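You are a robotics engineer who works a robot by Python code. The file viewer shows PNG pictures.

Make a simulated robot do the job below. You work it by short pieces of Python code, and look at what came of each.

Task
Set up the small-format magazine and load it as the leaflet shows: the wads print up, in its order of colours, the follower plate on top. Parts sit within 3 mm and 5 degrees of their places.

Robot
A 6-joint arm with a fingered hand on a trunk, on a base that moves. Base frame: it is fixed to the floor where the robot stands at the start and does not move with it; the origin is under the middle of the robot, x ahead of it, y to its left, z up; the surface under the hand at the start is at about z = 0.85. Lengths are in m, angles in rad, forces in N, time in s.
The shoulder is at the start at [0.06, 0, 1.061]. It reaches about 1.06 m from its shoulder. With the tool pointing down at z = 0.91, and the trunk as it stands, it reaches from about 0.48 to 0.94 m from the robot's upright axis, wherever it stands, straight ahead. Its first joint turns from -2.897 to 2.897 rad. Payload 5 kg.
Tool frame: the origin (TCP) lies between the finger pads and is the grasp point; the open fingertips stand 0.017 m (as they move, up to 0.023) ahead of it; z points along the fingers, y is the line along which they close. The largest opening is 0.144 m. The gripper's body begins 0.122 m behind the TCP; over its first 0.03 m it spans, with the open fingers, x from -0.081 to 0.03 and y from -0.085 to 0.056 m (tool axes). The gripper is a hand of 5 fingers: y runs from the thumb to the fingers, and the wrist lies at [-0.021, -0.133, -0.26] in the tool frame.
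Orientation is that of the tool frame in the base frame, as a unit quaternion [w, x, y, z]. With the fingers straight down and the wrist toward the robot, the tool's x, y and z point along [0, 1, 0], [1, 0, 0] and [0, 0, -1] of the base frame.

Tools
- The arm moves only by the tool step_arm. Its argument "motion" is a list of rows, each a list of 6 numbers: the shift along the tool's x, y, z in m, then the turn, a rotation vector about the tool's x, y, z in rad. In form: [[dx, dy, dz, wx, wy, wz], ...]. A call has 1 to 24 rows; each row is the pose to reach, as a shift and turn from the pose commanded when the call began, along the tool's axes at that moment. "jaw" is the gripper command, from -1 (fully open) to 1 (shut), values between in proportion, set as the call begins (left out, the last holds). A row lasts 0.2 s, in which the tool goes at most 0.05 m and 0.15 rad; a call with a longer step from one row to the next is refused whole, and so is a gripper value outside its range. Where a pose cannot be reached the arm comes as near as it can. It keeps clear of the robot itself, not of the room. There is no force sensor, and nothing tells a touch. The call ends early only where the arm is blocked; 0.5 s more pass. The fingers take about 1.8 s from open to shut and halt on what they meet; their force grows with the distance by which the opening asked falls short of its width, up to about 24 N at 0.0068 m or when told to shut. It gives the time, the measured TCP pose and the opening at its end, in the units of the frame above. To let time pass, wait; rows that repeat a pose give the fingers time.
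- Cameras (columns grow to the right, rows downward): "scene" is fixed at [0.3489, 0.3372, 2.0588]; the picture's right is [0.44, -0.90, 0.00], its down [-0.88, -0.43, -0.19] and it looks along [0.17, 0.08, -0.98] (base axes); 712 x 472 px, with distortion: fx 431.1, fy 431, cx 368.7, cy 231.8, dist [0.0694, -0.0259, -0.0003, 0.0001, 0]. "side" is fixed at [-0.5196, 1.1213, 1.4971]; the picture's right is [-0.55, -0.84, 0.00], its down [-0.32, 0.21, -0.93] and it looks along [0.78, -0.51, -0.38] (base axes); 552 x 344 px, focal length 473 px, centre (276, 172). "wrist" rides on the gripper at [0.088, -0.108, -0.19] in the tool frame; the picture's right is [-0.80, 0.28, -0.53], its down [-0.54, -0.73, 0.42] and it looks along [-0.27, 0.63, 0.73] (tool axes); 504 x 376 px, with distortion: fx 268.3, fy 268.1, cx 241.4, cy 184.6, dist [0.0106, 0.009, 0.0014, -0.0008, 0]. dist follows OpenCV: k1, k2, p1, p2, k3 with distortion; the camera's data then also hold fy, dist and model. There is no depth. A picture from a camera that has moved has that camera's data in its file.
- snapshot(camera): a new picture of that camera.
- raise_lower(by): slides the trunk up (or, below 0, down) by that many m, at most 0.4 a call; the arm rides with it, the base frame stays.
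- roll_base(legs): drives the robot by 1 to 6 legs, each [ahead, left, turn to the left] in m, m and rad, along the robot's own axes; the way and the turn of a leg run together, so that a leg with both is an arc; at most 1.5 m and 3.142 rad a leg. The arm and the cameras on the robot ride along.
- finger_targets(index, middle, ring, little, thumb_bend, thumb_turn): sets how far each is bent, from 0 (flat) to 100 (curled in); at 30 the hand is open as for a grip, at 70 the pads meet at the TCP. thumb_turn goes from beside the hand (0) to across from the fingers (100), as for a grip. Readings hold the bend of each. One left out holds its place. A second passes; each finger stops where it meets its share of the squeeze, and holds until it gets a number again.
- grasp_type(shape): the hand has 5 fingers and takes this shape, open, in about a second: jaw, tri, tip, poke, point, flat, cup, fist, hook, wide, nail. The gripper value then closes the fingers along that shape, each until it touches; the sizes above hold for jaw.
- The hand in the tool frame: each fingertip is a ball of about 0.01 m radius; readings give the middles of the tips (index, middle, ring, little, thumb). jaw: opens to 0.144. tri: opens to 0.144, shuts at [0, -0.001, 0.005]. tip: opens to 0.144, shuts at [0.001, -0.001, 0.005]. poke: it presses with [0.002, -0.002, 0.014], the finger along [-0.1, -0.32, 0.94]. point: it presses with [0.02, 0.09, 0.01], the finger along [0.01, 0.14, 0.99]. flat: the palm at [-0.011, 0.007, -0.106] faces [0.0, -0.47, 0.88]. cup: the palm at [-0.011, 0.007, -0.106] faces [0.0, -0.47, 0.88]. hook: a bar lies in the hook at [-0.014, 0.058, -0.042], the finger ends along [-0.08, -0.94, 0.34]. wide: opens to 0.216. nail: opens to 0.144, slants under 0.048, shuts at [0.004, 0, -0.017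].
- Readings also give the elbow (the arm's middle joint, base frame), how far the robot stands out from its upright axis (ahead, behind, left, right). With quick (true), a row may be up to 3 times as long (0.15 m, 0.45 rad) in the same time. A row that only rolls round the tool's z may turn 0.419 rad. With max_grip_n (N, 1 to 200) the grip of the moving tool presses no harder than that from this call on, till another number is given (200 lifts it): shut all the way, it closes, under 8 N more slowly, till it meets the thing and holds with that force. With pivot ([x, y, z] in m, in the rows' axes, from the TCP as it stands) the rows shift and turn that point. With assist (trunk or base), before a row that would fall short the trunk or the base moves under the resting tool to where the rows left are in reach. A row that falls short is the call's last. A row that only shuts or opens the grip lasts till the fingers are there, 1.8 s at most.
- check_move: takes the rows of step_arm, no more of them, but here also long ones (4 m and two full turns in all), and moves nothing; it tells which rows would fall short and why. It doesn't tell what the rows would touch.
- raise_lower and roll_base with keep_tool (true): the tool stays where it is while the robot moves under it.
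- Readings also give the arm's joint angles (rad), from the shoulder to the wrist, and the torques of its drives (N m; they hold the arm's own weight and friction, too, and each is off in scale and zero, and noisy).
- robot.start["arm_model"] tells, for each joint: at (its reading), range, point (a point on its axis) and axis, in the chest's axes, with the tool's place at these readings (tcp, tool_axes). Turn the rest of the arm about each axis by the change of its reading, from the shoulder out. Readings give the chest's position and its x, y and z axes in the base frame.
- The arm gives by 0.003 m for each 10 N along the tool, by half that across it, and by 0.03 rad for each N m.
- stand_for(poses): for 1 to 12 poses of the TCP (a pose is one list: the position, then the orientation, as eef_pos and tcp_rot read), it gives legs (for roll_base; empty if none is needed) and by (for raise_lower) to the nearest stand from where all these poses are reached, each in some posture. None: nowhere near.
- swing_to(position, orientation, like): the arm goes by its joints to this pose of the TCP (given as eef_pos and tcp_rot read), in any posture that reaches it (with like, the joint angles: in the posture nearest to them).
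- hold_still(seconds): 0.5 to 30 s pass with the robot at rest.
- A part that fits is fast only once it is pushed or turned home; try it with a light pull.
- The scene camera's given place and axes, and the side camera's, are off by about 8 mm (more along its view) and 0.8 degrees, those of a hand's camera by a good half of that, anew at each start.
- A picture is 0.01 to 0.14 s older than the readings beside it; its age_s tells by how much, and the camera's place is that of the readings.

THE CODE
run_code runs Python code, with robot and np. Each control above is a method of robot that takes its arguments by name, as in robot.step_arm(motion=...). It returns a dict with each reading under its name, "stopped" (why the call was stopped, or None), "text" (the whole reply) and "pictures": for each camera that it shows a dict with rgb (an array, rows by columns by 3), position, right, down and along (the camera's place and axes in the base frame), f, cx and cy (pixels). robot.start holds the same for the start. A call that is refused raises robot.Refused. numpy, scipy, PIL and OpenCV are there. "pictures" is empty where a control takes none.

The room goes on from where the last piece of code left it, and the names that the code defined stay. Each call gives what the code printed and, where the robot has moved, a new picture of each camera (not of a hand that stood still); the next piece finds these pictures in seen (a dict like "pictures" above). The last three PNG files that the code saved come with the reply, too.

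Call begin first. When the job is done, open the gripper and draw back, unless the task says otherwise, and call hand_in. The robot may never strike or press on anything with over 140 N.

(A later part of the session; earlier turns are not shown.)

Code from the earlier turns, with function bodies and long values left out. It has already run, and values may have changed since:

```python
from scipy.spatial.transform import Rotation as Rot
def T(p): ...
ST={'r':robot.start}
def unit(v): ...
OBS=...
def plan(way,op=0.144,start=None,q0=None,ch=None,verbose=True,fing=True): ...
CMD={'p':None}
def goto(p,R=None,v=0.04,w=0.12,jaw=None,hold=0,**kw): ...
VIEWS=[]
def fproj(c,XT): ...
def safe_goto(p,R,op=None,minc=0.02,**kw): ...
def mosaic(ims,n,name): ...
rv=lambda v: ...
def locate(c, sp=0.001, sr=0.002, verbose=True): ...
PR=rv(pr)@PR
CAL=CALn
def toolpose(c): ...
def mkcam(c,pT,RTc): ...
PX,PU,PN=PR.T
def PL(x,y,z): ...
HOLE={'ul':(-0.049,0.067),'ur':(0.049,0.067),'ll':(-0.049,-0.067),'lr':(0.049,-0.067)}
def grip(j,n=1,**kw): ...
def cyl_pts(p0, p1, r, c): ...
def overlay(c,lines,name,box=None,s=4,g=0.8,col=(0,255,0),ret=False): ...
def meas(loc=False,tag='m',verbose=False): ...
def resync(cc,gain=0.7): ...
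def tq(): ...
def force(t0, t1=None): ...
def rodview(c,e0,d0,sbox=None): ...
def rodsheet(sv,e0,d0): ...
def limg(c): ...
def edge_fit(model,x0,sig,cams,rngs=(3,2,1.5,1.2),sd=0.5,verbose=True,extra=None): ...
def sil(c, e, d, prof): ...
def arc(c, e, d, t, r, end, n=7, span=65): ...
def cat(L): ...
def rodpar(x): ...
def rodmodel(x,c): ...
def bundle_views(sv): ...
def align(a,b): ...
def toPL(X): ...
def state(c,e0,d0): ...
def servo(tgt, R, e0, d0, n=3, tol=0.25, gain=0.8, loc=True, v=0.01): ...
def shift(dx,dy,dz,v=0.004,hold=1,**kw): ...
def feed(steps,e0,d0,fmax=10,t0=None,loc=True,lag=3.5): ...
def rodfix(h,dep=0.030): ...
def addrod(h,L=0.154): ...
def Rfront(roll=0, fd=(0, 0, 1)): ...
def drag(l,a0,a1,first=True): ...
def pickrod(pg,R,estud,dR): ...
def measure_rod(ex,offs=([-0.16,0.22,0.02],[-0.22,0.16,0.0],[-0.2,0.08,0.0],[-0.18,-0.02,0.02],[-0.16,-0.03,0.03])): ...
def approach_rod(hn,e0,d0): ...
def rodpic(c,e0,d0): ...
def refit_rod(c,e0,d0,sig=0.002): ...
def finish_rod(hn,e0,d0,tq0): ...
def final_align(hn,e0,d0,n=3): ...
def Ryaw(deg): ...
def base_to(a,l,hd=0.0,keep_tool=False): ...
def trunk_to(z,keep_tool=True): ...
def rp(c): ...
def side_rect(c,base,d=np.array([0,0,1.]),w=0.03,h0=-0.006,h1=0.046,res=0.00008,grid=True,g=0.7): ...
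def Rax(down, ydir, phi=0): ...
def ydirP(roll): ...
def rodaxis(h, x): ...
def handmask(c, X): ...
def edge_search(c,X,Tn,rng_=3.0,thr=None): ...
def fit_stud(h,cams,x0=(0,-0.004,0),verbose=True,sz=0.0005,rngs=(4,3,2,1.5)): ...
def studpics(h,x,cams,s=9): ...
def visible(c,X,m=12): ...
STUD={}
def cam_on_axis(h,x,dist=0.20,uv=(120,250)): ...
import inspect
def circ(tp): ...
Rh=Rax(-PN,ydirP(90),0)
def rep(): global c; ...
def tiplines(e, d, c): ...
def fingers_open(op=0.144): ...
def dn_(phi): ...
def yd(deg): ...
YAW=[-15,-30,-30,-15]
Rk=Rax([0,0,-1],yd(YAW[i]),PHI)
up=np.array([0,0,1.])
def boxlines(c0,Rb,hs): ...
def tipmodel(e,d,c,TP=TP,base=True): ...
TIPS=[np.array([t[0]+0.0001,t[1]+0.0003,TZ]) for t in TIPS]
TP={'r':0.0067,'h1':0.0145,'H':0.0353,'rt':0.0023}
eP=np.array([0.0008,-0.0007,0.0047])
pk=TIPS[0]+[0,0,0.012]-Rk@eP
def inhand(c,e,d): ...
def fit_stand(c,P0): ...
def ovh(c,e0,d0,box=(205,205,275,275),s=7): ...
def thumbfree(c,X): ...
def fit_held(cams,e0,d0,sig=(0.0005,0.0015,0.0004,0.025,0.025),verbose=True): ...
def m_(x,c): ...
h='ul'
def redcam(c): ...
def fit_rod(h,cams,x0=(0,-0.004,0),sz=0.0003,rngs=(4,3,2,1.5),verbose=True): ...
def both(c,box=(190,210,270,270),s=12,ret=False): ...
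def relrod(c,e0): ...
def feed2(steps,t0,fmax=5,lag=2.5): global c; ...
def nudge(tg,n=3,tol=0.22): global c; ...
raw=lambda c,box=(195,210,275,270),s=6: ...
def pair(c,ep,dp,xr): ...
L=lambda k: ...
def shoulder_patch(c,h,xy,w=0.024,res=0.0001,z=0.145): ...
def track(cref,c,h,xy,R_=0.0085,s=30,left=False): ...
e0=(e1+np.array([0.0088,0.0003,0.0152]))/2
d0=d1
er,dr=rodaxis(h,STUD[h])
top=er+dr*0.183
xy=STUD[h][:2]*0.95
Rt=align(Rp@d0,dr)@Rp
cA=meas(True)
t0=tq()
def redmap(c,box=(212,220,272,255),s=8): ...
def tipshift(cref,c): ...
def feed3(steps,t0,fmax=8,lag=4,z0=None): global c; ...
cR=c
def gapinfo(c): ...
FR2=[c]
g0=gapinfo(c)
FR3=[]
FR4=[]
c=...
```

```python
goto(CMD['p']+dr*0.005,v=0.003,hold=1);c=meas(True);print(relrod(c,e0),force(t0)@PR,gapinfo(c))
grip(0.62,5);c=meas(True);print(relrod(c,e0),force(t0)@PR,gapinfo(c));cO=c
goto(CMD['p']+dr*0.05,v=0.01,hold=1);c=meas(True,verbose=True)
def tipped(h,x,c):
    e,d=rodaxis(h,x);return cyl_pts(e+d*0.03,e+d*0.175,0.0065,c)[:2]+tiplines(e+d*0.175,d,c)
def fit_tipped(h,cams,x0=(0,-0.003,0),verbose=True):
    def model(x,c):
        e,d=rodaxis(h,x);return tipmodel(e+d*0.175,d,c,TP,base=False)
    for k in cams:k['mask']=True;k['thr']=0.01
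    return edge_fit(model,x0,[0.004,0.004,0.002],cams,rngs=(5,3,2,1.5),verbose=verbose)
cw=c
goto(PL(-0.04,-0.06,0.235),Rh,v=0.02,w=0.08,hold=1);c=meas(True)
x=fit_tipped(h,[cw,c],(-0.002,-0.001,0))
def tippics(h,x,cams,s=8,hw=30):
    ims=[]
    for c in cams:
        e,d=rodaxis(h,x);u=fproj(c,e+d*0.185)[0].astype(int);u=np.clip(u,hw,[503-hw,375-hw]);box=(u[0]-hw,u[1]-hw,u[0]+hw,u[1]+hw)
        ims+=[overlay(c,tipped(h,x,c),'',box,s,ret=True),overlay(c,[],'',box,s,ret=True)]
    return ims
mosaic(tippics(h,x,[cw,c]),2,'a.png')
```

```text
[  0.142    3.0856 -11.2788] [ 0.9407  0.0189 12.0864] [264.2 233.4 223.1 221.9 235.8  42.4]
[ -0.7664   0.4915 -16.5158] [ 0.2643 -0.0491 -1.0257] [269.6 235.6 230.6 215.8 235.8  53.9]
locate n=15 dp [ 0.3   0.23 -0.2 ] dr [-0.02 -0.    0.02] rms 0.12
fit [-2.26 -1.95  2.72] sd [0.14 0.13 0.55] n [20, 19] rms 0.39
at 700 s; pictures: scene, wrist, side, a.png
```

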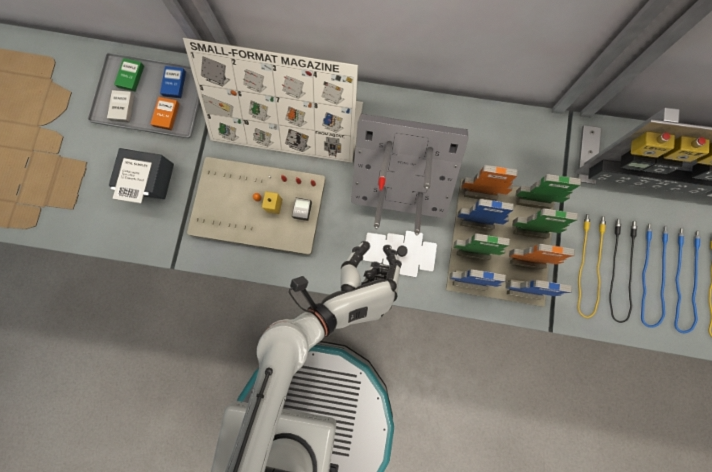

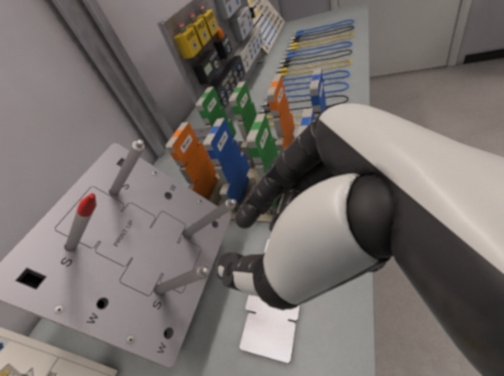

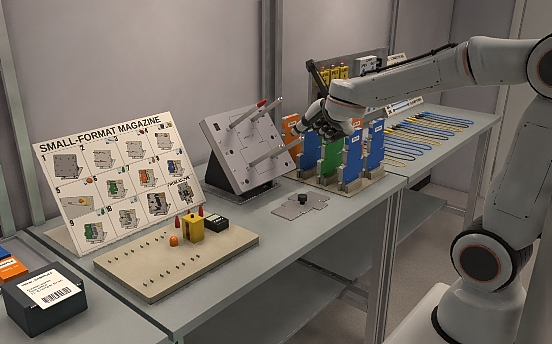

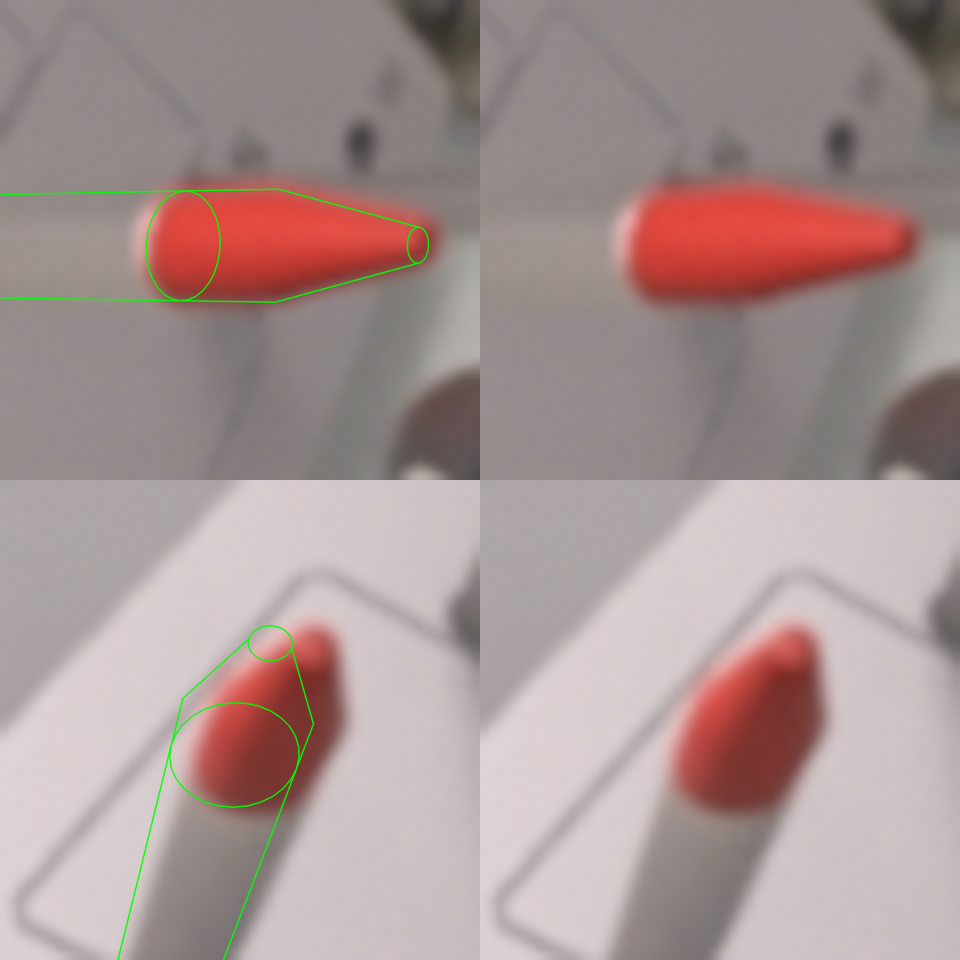

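```python
def fit_tipped(h,cams,x0=(0,-0.0045,0),verbose=True):
    def model(x,c):
        e,d=rodaxis(h,x[:3]);d2=unit(d+PX*x[3]+PU*x[4]);return cat([tipmodel(e+d*0.175,d2,c,TP,base=True),sil(c,e,d,[(t,0.0065) for t in np.linspace(0.13,0.17,6)])])
    for k in cams:k['mask']=True;k['thr']=0.006
    return edge_fit(model,np.r_[x0,0,0],[0.004,0.004,0.002,0.05,0.05],cams,rngs=(4,3,2,1.5,1.2),verbose=verbose)
def tipped(h,x,c):
    e,d=rodaxis(h,x[:3]);return cyl_pts(e+d*0.03,e+d*0.175,0.0065,c)[:2]+tiplines(e+d*0.175,unit(d+PX*x[3]+PU*x[4]),c)
x=fit_tipped(h,[cw,c],(-0.0005,-0.005,0))
mosaic(tippics(h,x,[cw,c]),2,'a.png')
```

```text
fit [ -1.08  -4.44   0.41  45.62 -14.76] sd [0.17 0.12 0.27 9.52 7.67] n [32, 46] rms 0.24
at 700 s; pictures: a.png
```

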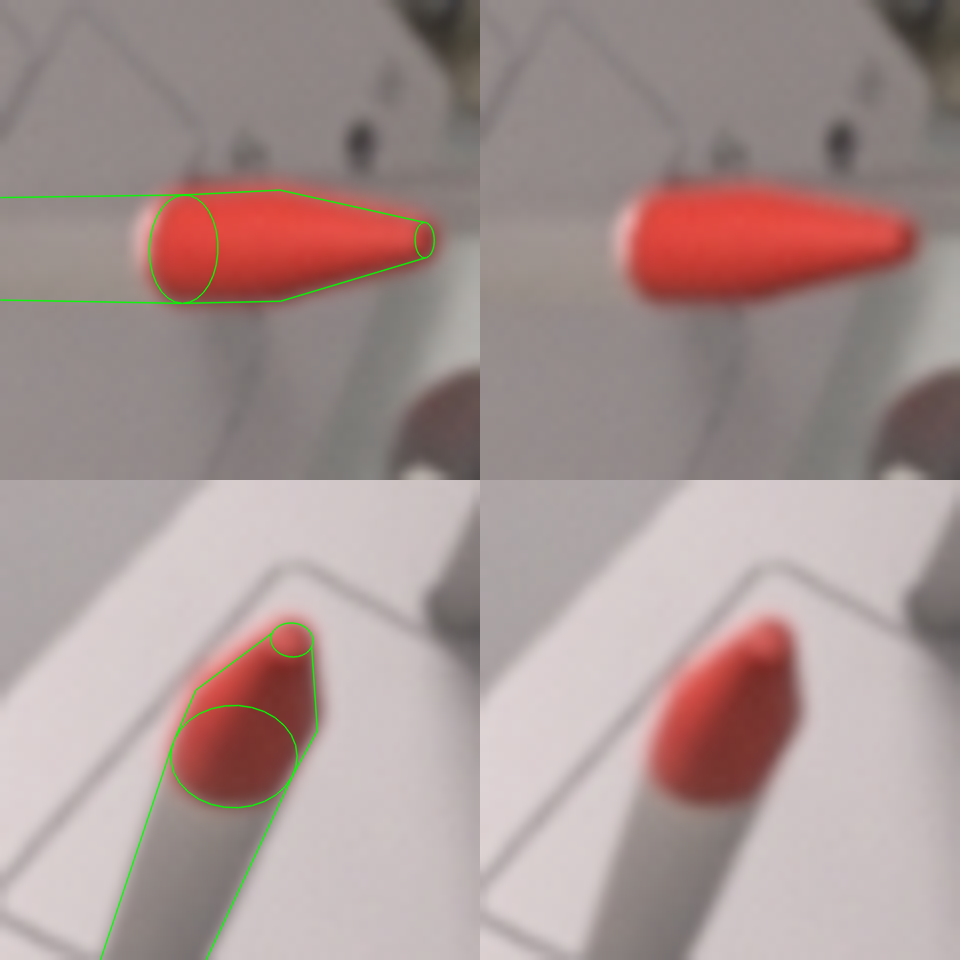

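```python
TIPFIT={'ul':x}
OBS['rod_ul']=(PL(HOLE['ul'][0],HOLE['ul'][1]-0.002,0.09),PR,np.array([0.0075,0.009,0.091]))
def distinct(cams,d=0.02):
    sel=[]
    for k in cams:
        if all(np.linalg.norm(k['position']-j['position'])>d for j in sel):sel.append(k)
    return sel
i0=[i for i,v in enumerate(VIEWS) if np.linalg.norm(toPL(toolpose(v)[0])-[0,-0.13,0.21])<0.004][0]
cand=distinct([v for v in VIEWS[i0:] if toPL(toolpose(v)[0])[2]>0.14 and abs(toPL(toolpose(v)[0])[0])<0.1])
cand=[locate(v,verbose=False) for v in cand];print([np.round(toPL(T(k['position'])),2).tolist() for k in cand])
ims=[]
for hh in ('ur','ll','lr'):
    cs=[k for k in cand if visible(k,PL(*HOLE[hh],0.15),15)]
    xx=fit_rod(hh,cs,(-0.001,-0.0042,0.0007),sz=0.0005);STUD[hh]=np.r_[xx[:2],0]
    for k in cs:fit_rod(hh,[k],xx,sz=1e-5)
    ims+=(studpics(hh,xx,cs,s=6)+[np.zeros((300,300,3),np.uint8)]*5)[:5]
mosaic(ims,5,'a.png')
```

```text
[[-0.11, -0.04, 0.4], [-0.16, 0.21, 0.35], [-0.16, 0.21, 0.32], [-0.15, 0.03, 0.41], [-0.16, 0.23, 0.31], [-0.16, 0.23, 0.29], [-0.16, 0.23, 0.33]]
fit [-2.1  -4.75  0.69] sd [0.14 0.09 0.19] n [27, 27, 22, 26, 21, 27] rms 0.38
fit [-2.5  -4.86  0.69] sd [0.27 0.2  0.01] n [27] rms 0.35
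fit [-1.62 -4.85  0.69] sd [0.37 0.33 0.01] n [27] rms 0.36
fit [-1.37 -4.82  0.69] sd [0.55 0.38 0.01] n [22] rms 0.35
fit [-3.43 -5.22  0.69] sd [0.42 0.18 0.01] n [27] rms 0.33
fit [-2.22 -4.74  0.69] sd [0.55 0.4  0.01] n [21] rms 0.37
fit [-1.98 -4.59  0.69] sd [0.42 0.36 0.01] n [27] rms 0.35
fit [ 0.9  -4.49  1.  ] sd [0.18 0.19 0.35] n [27, 22, 27] rms 0.41
fit [ 0.35 -4.17  1.  ] sd [0.32 0.21 0.01] n [27] rms 0.41
fit [ 1.04 -4.56  1.  ] sd [0.28 0.61 0.01] n [22] rms 0.26
fit [ 1.24 -4.97  1.  ] sd [0.32 0.31 0.01] n [27] rms 0.44
fit [-1.66 -4.    0.75] sd [0.49 0.21 0.5 ] n [26] rms 0.32
fit [-1.68 -3.99  0.75] sd [0.39 0.2  0.01] n [26] rms 0.32
at 700 s; pictures: a.png
```

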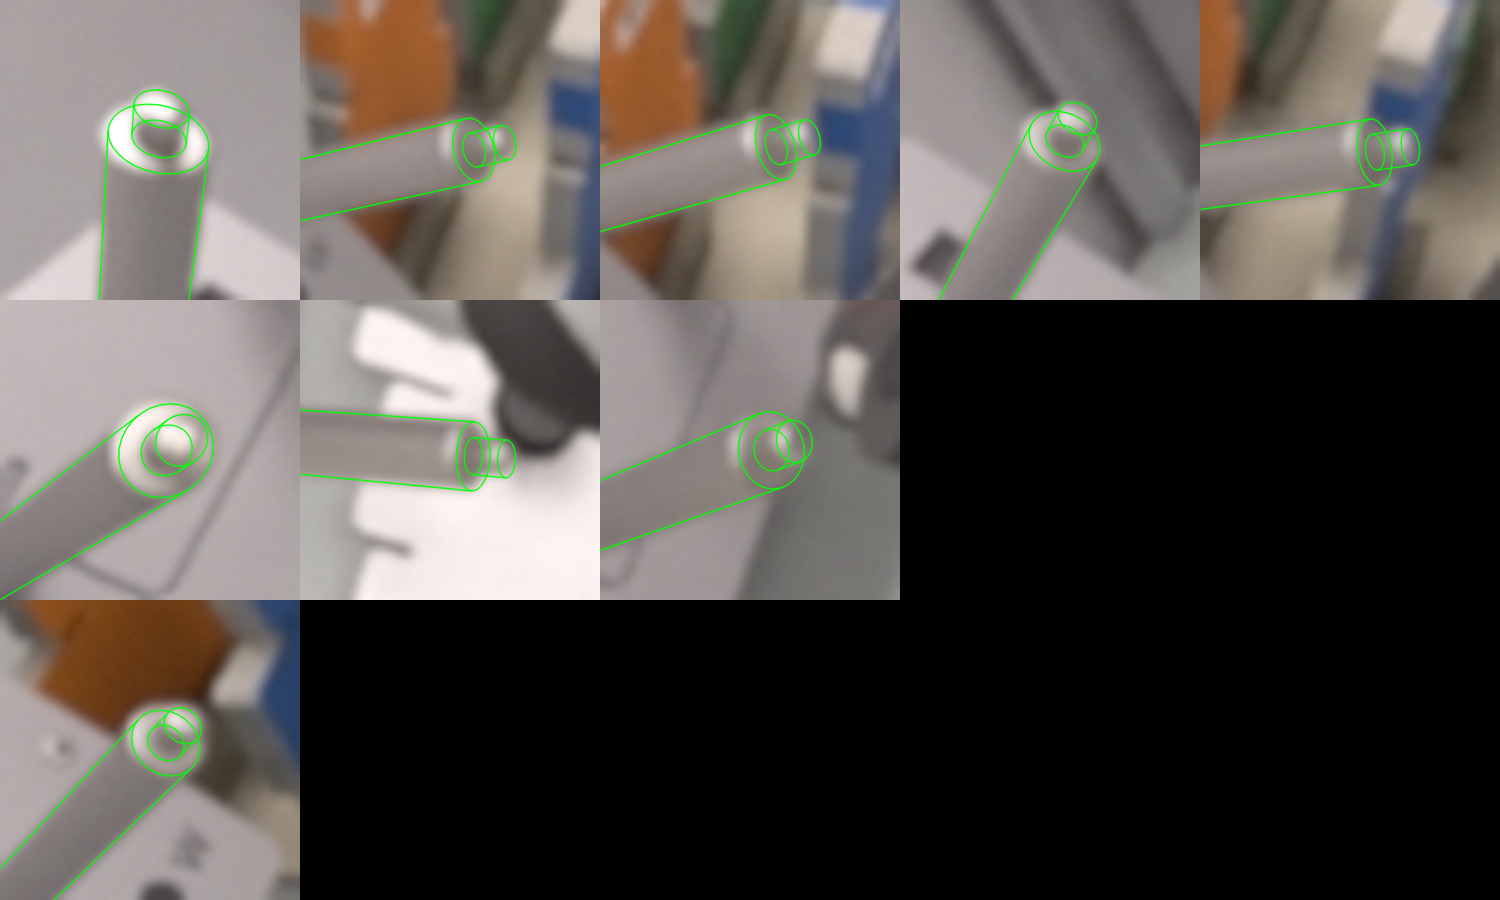

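```python
PHI=25
Rp=Rax(-PN,ydirP(90),PHI)
def cmdcam(c):
    k=mkcam(c,CMD['p']+CMD['R']@CAL['p'],CMD['R']@CAL['R']);k['tp'],k['tR']=CMD['p'].copy(),CMD['R'].copy();k['tips']=c['tips'];return k
def avg_sync(pts,R,v=0.02):
    ds=[];rs=[]
    for p in pts:
        goto(p,R,v=v,hold=1);c=meas(False);ds.append(c['tp']-CMD['p']);rs.append(Rot.from_matrix(c['tR']@CMD['R'].T).as_rotvec())
    print('offsets',np.round(np.array(ds)*1000,1).tolist(),np.round(np.degrees(np.mean(rs,0)),2))
    CMD['p']=CMD['p']+np.mean(ds,0);CMD['R']=rv(np.mean(rs,0))@CMD['R']
def to_tip(i):
    global Rk,pk,c
    Rk=Rax([0,0,-1],yd(YAW[i]),PHI);pk=TIPS[i]+[0,0,0.0125]-Rk@eP
    way=[(np.array([0.56,0.30,1.19]),Rp),(np.array([0.60,0.46,1.12]),Rk),(pk+[0,0,0.09],Rk)]
    ok,q=plan(way+[(pk,Rk)],op=0.022);assert ok
    grip(0.70,1,max_grip_n=6)
    for p,R in way: goto(p,R,v=0.045,w=0.13)
    avg_sync([pk+[0,0,z] for z in (0.06,0.045,0.035,0.025,0.018)],Rk)
    for z in (0.008,0.003):
        goto(pk+[0,0,z],Rk,v=0.006,hold=1);c=cmdcam(meas(False));e=fit_stand(c,TIPS[i]);CMD['p']=CMD['p']-(e-TIPS[i])*0.8
    goto(pk+[0,0,0.0],Rk,v=0.003,hold=1);k=meas(False);c=cmdcam(k);e=fit_stand(c,TIPS[i])
    print('reading-cmd',np.round((k['tp']-CMD['p'])*1000,1),'pinch point in tool',np.round(inhand(c,e+[0,0,0.0125],up)[0]*1000,2),np.round(c['tips'][[0,4]]*1000,1).tolist())
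    overlay(c,tiplines(e,up,c),'a.png',(180,190,300,280),8)
    return inhand(c,e,up)
e0_,d0_=to_tip(1)
```

```text
ik 0.0000 dq 0.16 [-0.14 -0.09  0.    1.69 -1.18  1.51  1.56] {}
ik 0.0000 dq 0.06 [-0.42  0.35  0.    1.28 -1.3   1.74  0.33] {}
ik 0.0000 dq 0.22 [-0.41  1.13  0.    0.35 -1.35  1.88  0.15] {'yellow': (0.041, 13), 'tips': (0.053, 13)}
ik 0.0000 dq 0.11 [-0.41  1.08  0.    0.66 -1.26  1.62  0.45] {'table': (0.022, 11), 'leaf': (0.045, 16), 'tray': (0.002, 11), 'yellow': (0.019, 20), 'lamp': (0.028, 20), 'counter': (0.056, 13), 'tips': (-0.001, 13)}
offsets [[-0.3, 0.7, 0.8], [0.8, 1.8, 0.1], [0.5, 0.4, 1.3], [-0.7, 0.8, 0.1], [1.2, 0.5, -0.4]] [ 0.09 -0.18  0.03]
fit [-1.3   0.09] sd [0.11 0.29] n [32] rms 0.27
fit [ 0.06 -0.25] sd [0.1 0.3] n [33] rms 0.25
fit [-0.09  0.82] sd [0.11 0.29] n [33] rms 0.28
reading-cmd [-0.1  0.2  1. ] pinch point in tool [ 1.4  -1.19  4.42] [[-0.1, 21.3, 6.0], [0.3, -21.7, 4.2]]
at 713 s; pictures: scene, wrist, side, a.png
```

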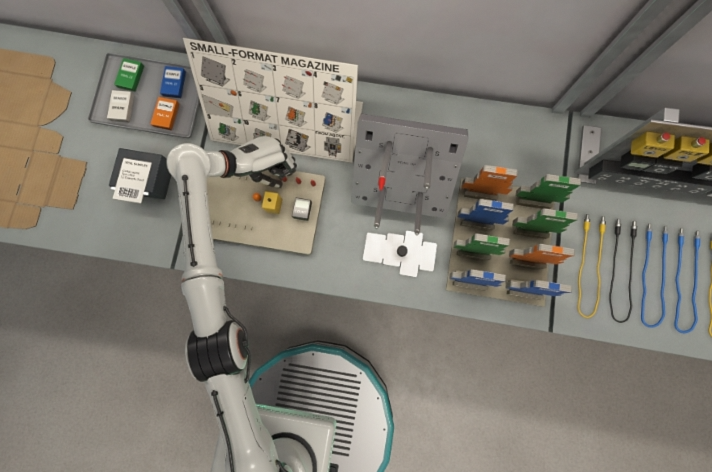

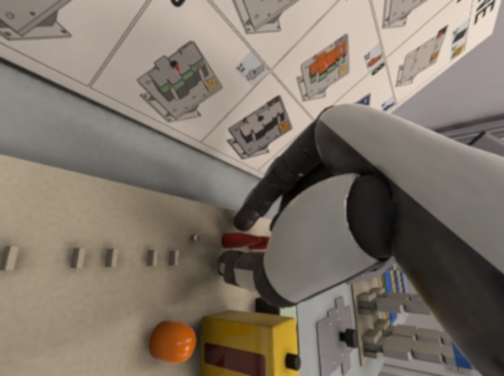

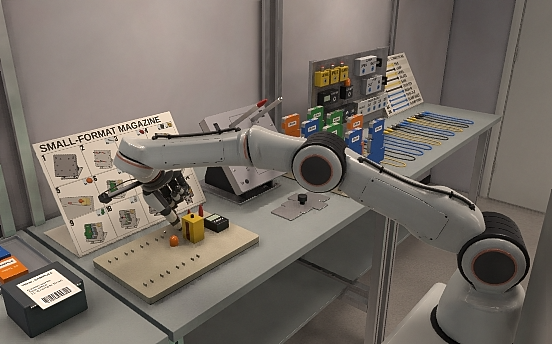

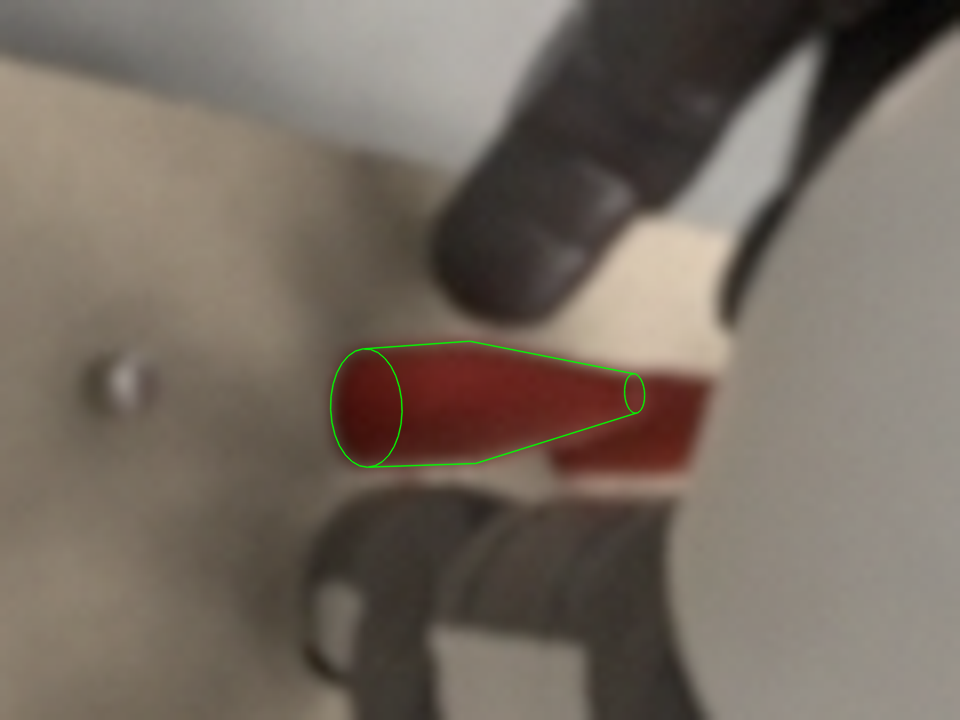

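```python
def take_tip(i,hh):
    global h,er,dr,top,xy,c,e0,d0,Rt,cA
    fs=[]
    grip(1.0,6,max_grip_n=6);fs.append(meas(False))
    grip(1.0,10,max_grip_n=20);fs.append(meas(False));print(ST['r']['opening'],np.round(fs[-1]['tips'][[0,4]]*1000,1).tolist())
    goto(CMD['p']+[0,0,0.012],v=0.003,hold=1);fs.append(meas(False))
    goto(CMD['p']+[0,0,0.035],v=0.01,hold=1);fs.append(meas(False))
    assert ST['r']['opening']>0.005
    h=hh;er,dr=rodaxis(h,STUD[h]);top=er+dr*0.183;xy=STUD[h][:2]*0.95
    Rt=align(Rp@d0_,dr)@Rp
    way=[(CMD['p']+[-0.03,-0.01,0.07],Rk),(np.array([0.60,0.45,1.17]),Rk),(np.array([0.55,0.30,1.22]),Rp),(top+dr*0.08-Rt@e0_,Rt)]
    ok,q=plan(way,op=0.013);assert ok
    for p,R in way: goto(p,R,v=0.04,w=0.12)
    goto(top+dr*0.035-Rt@e0_,Rt,v=0.02,hold=1);c=meas(True);resync(c,1.0);fs.append(c)
    goto(top+dr*0.014-Rt@e0_,Rt,v=0.01,hold=1);c=meas(True);fs.append(c);cA=c
    e0,d0=fit_held(fs[-2:],e0_,d0_,sig=(0.0005,0.001,0.0005,0.04,0.04));e0,d0=fit_held(fs[-2:],e0,d0,sig=(0.0004,0.0006,0.0004,0.03,0.03))
    print(np.round(e0_*1000,1),np.round(e0*1000,1),np.round(np.degrees([np.arctan2(-d0[0],-d0[2]),d0[1]]),1),ST['r']['opening'])
    fit_rod(h,fs[-2:],np.r_[STUD[h][:2],0.0007],sz=1e-5)
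    mosaic([ovh(k,e0_,d0_,(195,212,275,262),6) for k in fs]+[both(k,(195,212,275,262),6,True) for k in fs[-2:]],2,'a.png')
take_tip(1,'ur')
```

```text
0.0098 [[1.5, 13.9, 6.6], [-0.6, -15.1, 3.8]]
ik 0.0000 dq 0.05 [-0.41  0.87  0.    0.73 -1.3   1.75  0.31] {'yellow': (0.026, 13), 'tips': (0.026, 11)}
ik 0.0000 dq 0.07 [-0.4   0.34  0.    1.16 -1.33  1.84  0.18] {}
ik 0.0000 dq 0.06 [-0.14 -0.11  0.    1.64 -1.19  1.58  1.49] {}
ik 0.0000 dq 0.04 [ 0.2   0.12  0.    1.39 -0.99  1.3   1.32] {}
fit [ 0.22  0.33 -0.05  2.97 57.56] sd [ 0.36  0.28  0.33 15.59 13.57] n [23, 23] rms 0.20
fit [ 0.05 -0.04 -0.01 -5.63  5.43] sd [ 0.29  0.24  0.26 14.38 12.61] n [24, 24] rms 0.15
[ 6.7 -1.2 15.7] [ 7.  -1.7 15.7] [25.2  3.6] 0.008
fit [-2.47 -4.38  0.7 ] sd [0.17 0.22 0.01] n [24, 26] rms 0.41
at 730 s; pictures: scene, wrist, side, a.png
```

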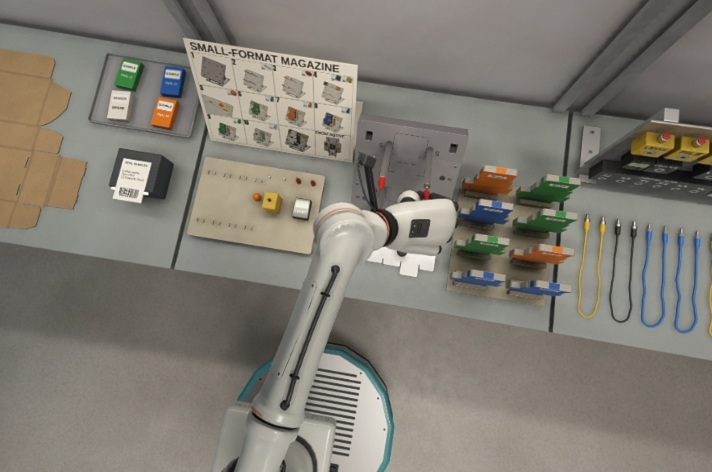

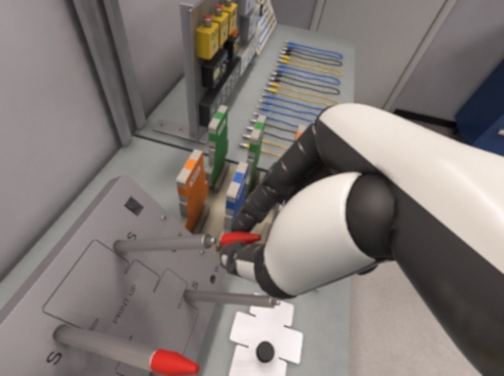

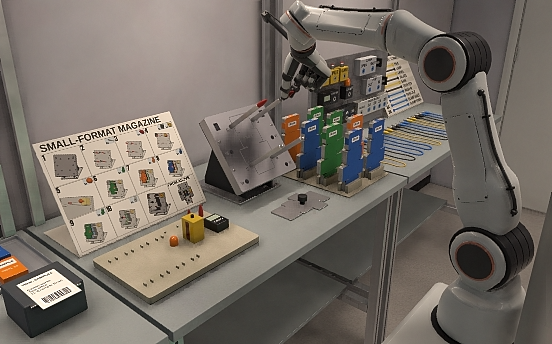

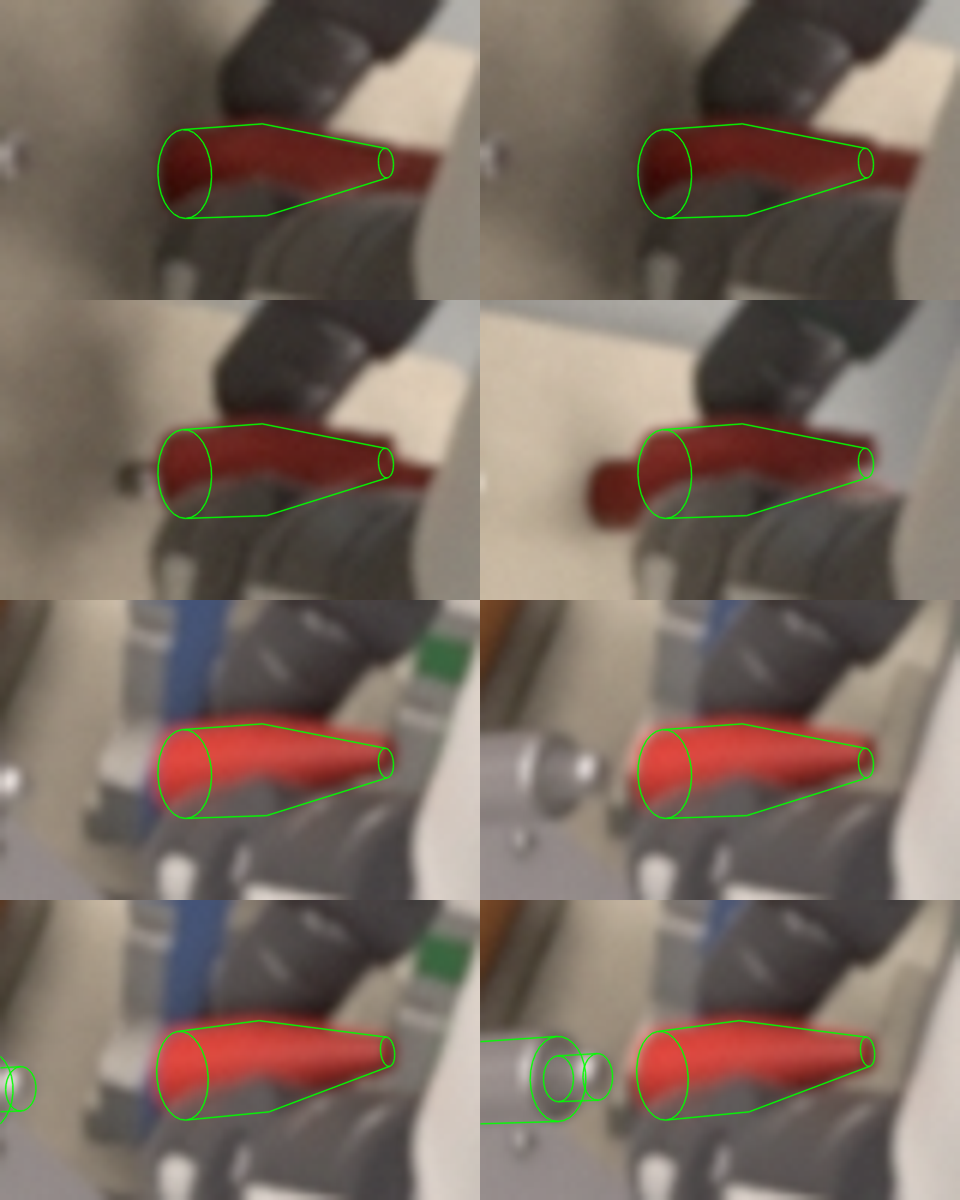

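```python
def line_up(z=3.0):
    global Rt,c,t0,cR,g0,er,dr,top,xy
    er,dr=rodaxis(h,STUD[h]);top=er+dr*0.183;xy=STUD[h][:2]*0.95
    Rt=align(Rp@d0,dr)@Rp
    goto(top+dr*0.010-Rt@e0,Rt,v=0.005,w=0.03,hold=1);c=meas(True);resync(c,0.8)
    goto(top+dr*0.006-Rt@e0,Rt,v=0.005,hold=1);c=meas(True);resync(c,0.5)
    goto(top+dr*z/1000-Rt@e0,Rt,v=0.003,hold=1);nudge((0,0,z),n=2,tol=0.4);t0=tq();cR=c;g0=gapinfo(c)
    print('tilt err',np.round(state(c,e0,d0)[1]-np.degrees(dr@PR)[:2],1),g0)
def push(steps,fmax=20,FRl=None):
    global c
    out=[]
    for s in steps:
        goto(CMD['p']-dr*s/1000,v=0.003,hold=1);c=meas(True);F=force(t0)@PR;g=gapinfo(c);r_=relrod(c,e0);out.append(c)
        dep=-r_[2]-(g[0]-g0[0])/0.91
        print('cmd %.1f'%relrod(dict(tp=CMD['p'],tR=CMD['R']),e0)[2],np.round(r_,1),'F',np.round(F,1),'depth %.1f'%dep,np.round(g[:3]-g0[:3],1),g[5],ST['r']['opening'],np.round(track(cR,c,h,xy,left=True)[0]*1000,1))
        if F[2]>fmax or g[0]-g0[0]>4 or abs(g[1]-g0[1])>3.5 or ST['r']['opening']<0.0055:break
    mosaic([raw(k,(195,212,275,262),6) for k in ([cR]+out)[-10:]],2,'a.png');return out
STUD['ur']=np.array([-0.0023,-0.0046,0])
line_up();out=push([1.5,1.5,1,1,1.5,1.5,2,2,2,2,2],fmax=15)
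```

```text
at [0.05 0.03 3.22] 2
tilt err [-0.   0.2] [260.5 237.5 221.1 210.2 240.2  50.2]
cmd 1.1 [-0.1  0.7  1.8] F [ 0.5 -0.7  0.5] depth -1.8 [ 0.   0.  -0.6] 48.4 0.008 [ 0.  -0.1]
cmd -0.4 [0.5 1.1 0.8] F [-0.5  0.6  0.6] depth -0.9 [ 0.1  0.1 -0.9] 47.4 0.008 [ 0.8 -0.2]
cmd -1.4 [0.8 0.7 0.4] F [0.3 1.3 0.4] depth -0.8 [ 0.4  0.4 -0.7] 47.6 0.008 [ 1.1 -0.2]
cmd -2.4 [ 0.7  1.  -0.8] F [0.8 0.9 0.7] depth 0.1 [ 0.6  0.4 -0.6] 46.8 0.008 [1. 0.]
cmd -3.9 [ 0.6  1.1 -1.9] F [0.9 1.2 2.8] depth 0.5 [ 1.3 -0.3 -0.3] 46.2 0.008 [ 0.8 -0.1]
cmd -5.4 [ 0.4  1.5 -2.4] F [ 0.9 -0.   5.1] depth 0.8 [ 1.5 -0.5 -0.2] 45.8 0.0081 [0.8 0. ]
cmd -7.4 [ 0.1  1.5 -3.8] F [1.6 1.8 4.6] depth 1.9 [ 1.7 -0.7 -0.1] 45.0 0.0078 [0.2 0.1]
cmd -9.4 [ 0.6  1.  -5.7] F [0.6 0.8 6. ] depth 3.9 [ 1.7 -0.9  0. ] 43.4 0.0085 [ 1.  -0.1]
cmd -11.4 [ 0.6  1.3 -7.8] F [1.4 0.3 5.9] depth 5.7 [ 1.9 -0.9  1.1] 41.2 0.0085 [ 1.7 -0.5]
cmd -13.4 [ 1.2  1.6 -8.1] F [1.2 0.6 7.8] depth 6.0 [ 1.9 -1.1  1.5] 41.1 0.0085 [ 2.3 -0.3]
cmd -15.4 [ 1.2  1.5 -8.4] F [ 2.3  1.3 10.7] depth 6.1 [ 2.1 -1.2  1.7] 44.5 0.0086 [ 2.3 -0.5]
at 740 s; pictures: scene, wrist, side, a.png
```

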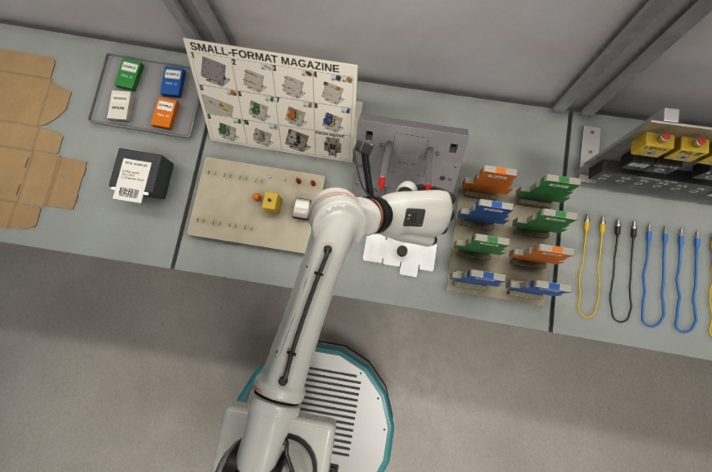

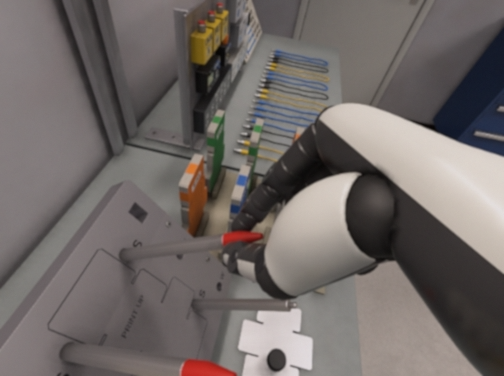

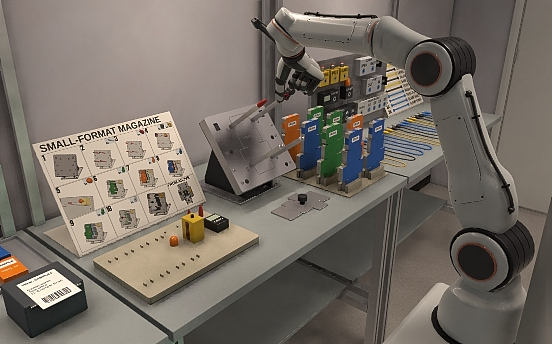

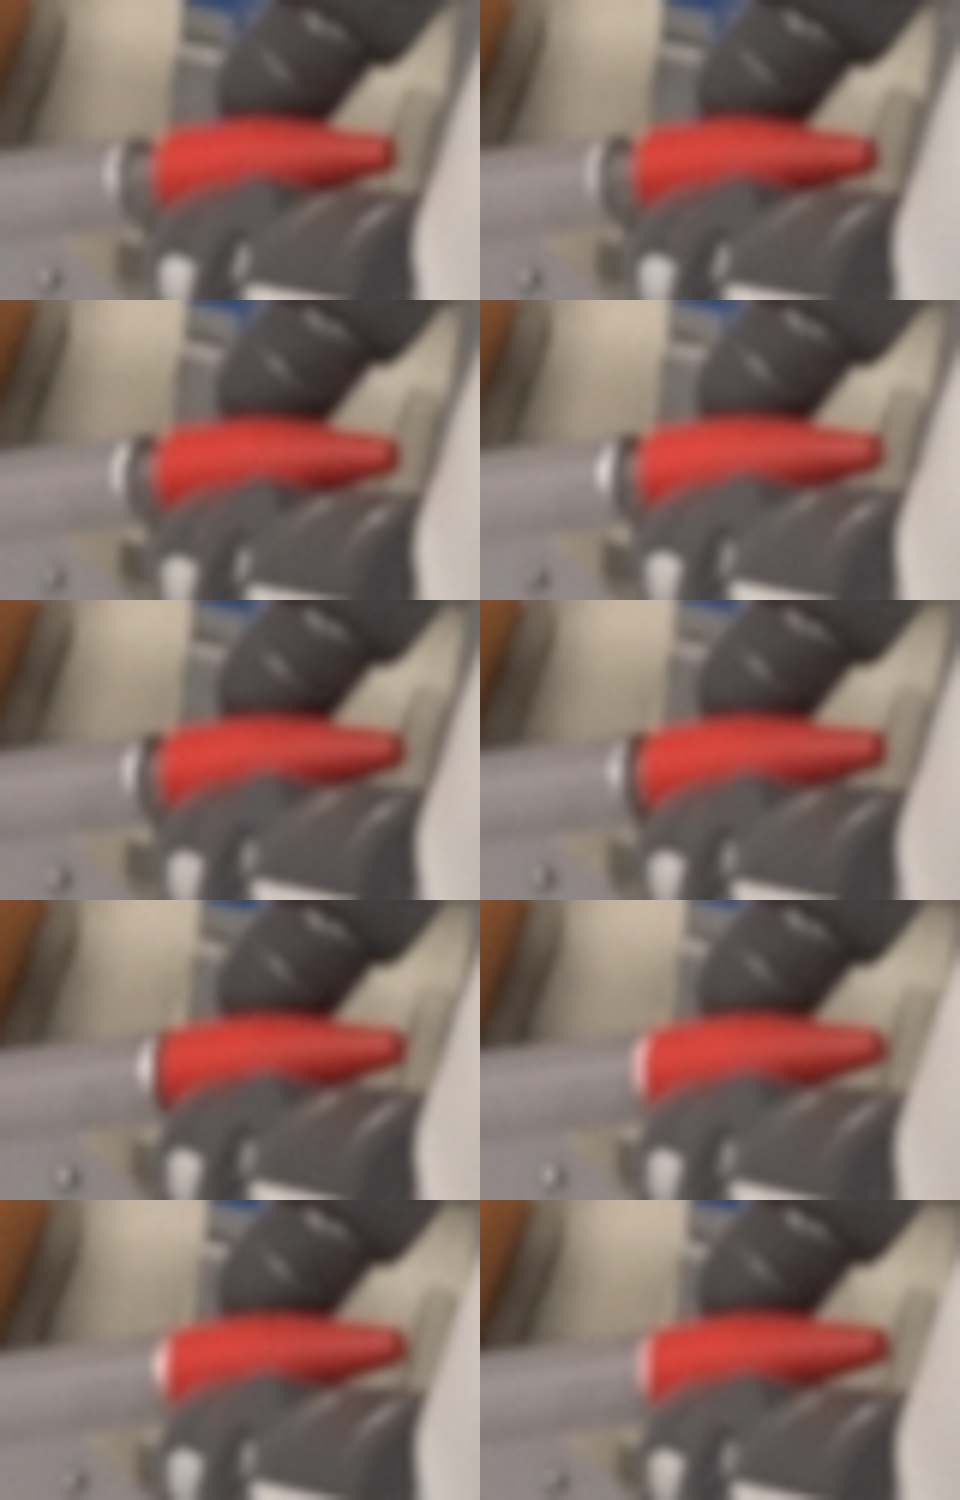

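```python
def finish_tip():
    global c
    push([1.5,1.5],fmax=15)
    zc=relrod(dict(tp=CMD['p'],tR=CMD['R']),e0)[2];zh=relrod(c,e0)[2]
    goto(CMD['p']+dr*(zh-2.0-zc)/1000,v=0.003,hold=1);c=meas(True);print(np.round(relrod(c,e0),1),np.round(force(t0)@PR,1))
    grip(0.62,5)
    goto(CMD['p']+dr*0.05,v=0.01,hold=1);c=meas(True);cw=c
    pv={'ur':(0.03,-0.06),'ll':(0.0,-0.14),'lr':(0.06,-0.16)}[h]
    goto(CMD['p']+dr*0.025,v=0.02)
    safe_goto(PL(*pv,0.24),Rh,op=0.027,v=0.02,w=0.08,hold=1);c=meas(True,verbose=True)
    OBS['rod_'+h]=(PL(HOLE[h][0],HOLE[h][1]-0.002,0.09),PR,np.array([0.0075,0.009,0.091]))
    return cw,c
cw,c=finish_tip()
x=fit_tipped(h,[cw,c],(-0.001,-0.0045,0));TIPFIT[h]=x
mosaic(tippics(h,x,[cw,c]),2,'a.png')
```

```text
cmd -16.9 [ 1.2  2.4 -8.7] F [ 2.8  2.4 12.8] depth 6.0 [ 2.4 -1.4  1.8] 45.0 0.0087 [2.2 0.5]
cmd -18.4 [ 1.8  3.1 -8.9] F [ 1.5  1.8 16.1] depth 6.1 [ 2.5 -1.4  2.1] 41.1 0.0087 [2.8 1.2]
[ 0.1  1.2 -7.9] [1.  0.1 5.4]
locate n=19 dp [-0.03  0.19  0.17] dr [ 0.08  0.03 -0.04] rms 0.10
fit [-0.8  -4.61  0.15  6.77  2.33] sd [0.18 0.14 0.3  9.4  8.27] n [37, 41] rms 0.24
at 749 s; pictures: scene, wrist, side, a.png
```

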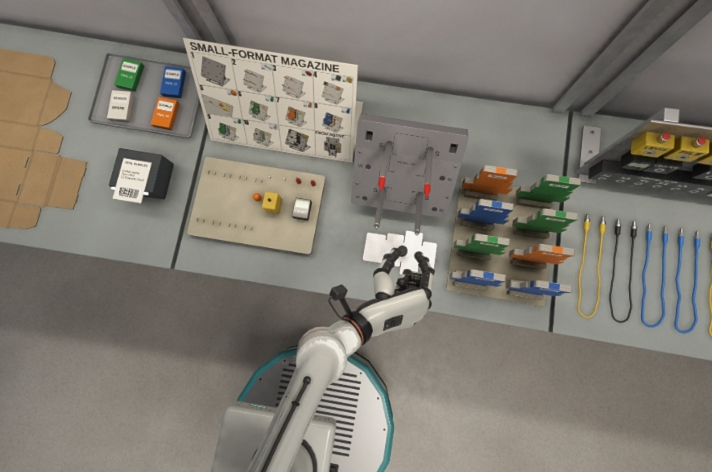

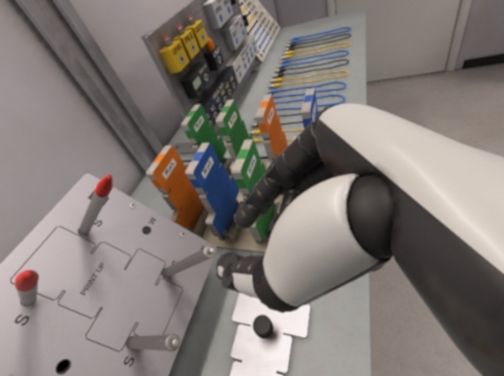

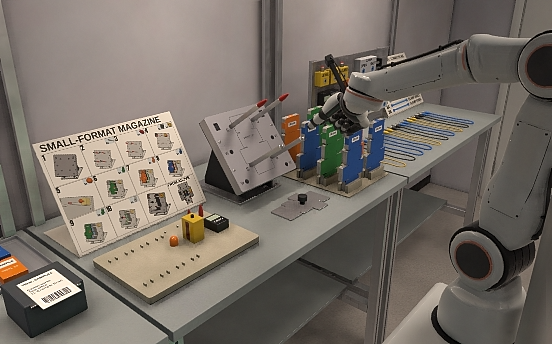

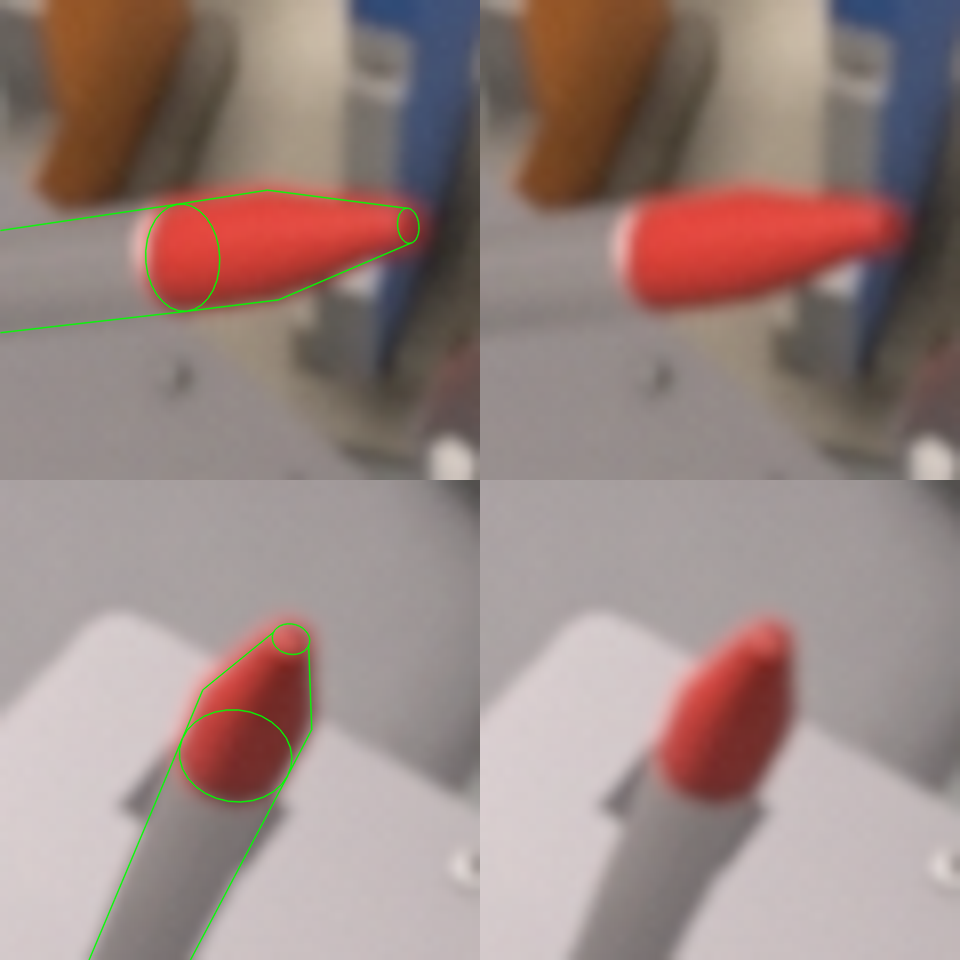

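```python
cand+= [cw,c,cA]
for hh in ('ll','lr'):
    cs=[k for k in cand if visible(k,PL(*HOLE[hh],0.15),15)]
    xx=fit_rod(hh,cs,np.r_[STUD[hh][:2],0.0007],sz=0.0004);STUD[hh]=np.r_[xx[:2],0]
_tt=inspect.getsource(to_tip).replace('(pk+[0,0,0.09],Rk)','(pk+[-0.02,0,0.075],Rk)');exec(_tt)
goto(PL(0.0,-0.03,0.27),Rp,v=0.03)
e0_,d0_=to_tip(2)
```

```text
fit [ 0.73 -4.15  0.88] sd [0.13 0.17 0.32] n [27, 22, 26, 27] rms 0.42
fit [-1.72 -3.85  0.68] sd [0.31 0.18 0.37] n [26, 27] rms 0.39
ik 0.0000 dq 0.04 [-0.14 -0.09  0.    1.69 -1.18  1.5   1.56] {}
ik 0.0000 dq 0.06 [-0.41  0.35  0.    1.28 -1.29  1.73  0.33] {}
ik 0.0000 dq 0.07 [-0.37  0.87  0.    0.85 -1.25  1.6   0.41] {'yellow': (0.027, 13), 'counter': (0.056, 13), 'tips': (0.037, 11)}
ik 0.0000 dq 0.03 [-0.36  0.99  0.    0.82 -1.23  1.51  0.51] {'table': (0.022, 11), 'leaf': (0.045, 16), 'tray': (0.002, 11), 'yellow': (0.011, 20), 'lamp': (0.055, 22), 'counter': (0.023, 13), 'tips': (-0.004, 11)}
offsets [[-1.9, 0.5, 0.0], [-2.0, 0.7, 0.1], [-2.7, 0.6, 0.1], [-2.1, -0.7, -0.8], [-0.8, 0.2, -0.9]] [0.17 0.21 0.06]
fit [-0.73  0.06] sd [0.1  0.29] n [31] rms 0.24
fit [-0.02  0.09] sd [0.1 0.3] n [32] rms 0.23
fit [-0.55  0.86] sd [0.11 0.3 ] n [32] rms 0.26
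reading-cmd [1.  0.9 1.1] pinch point in tool [ 1.22 -1.61  4.5 ] [[0.0, 21.5, 6.2], [-0.4, -21.6, 3.6]]
at 763 s; pictures: scene, wrist, side, a.png
```

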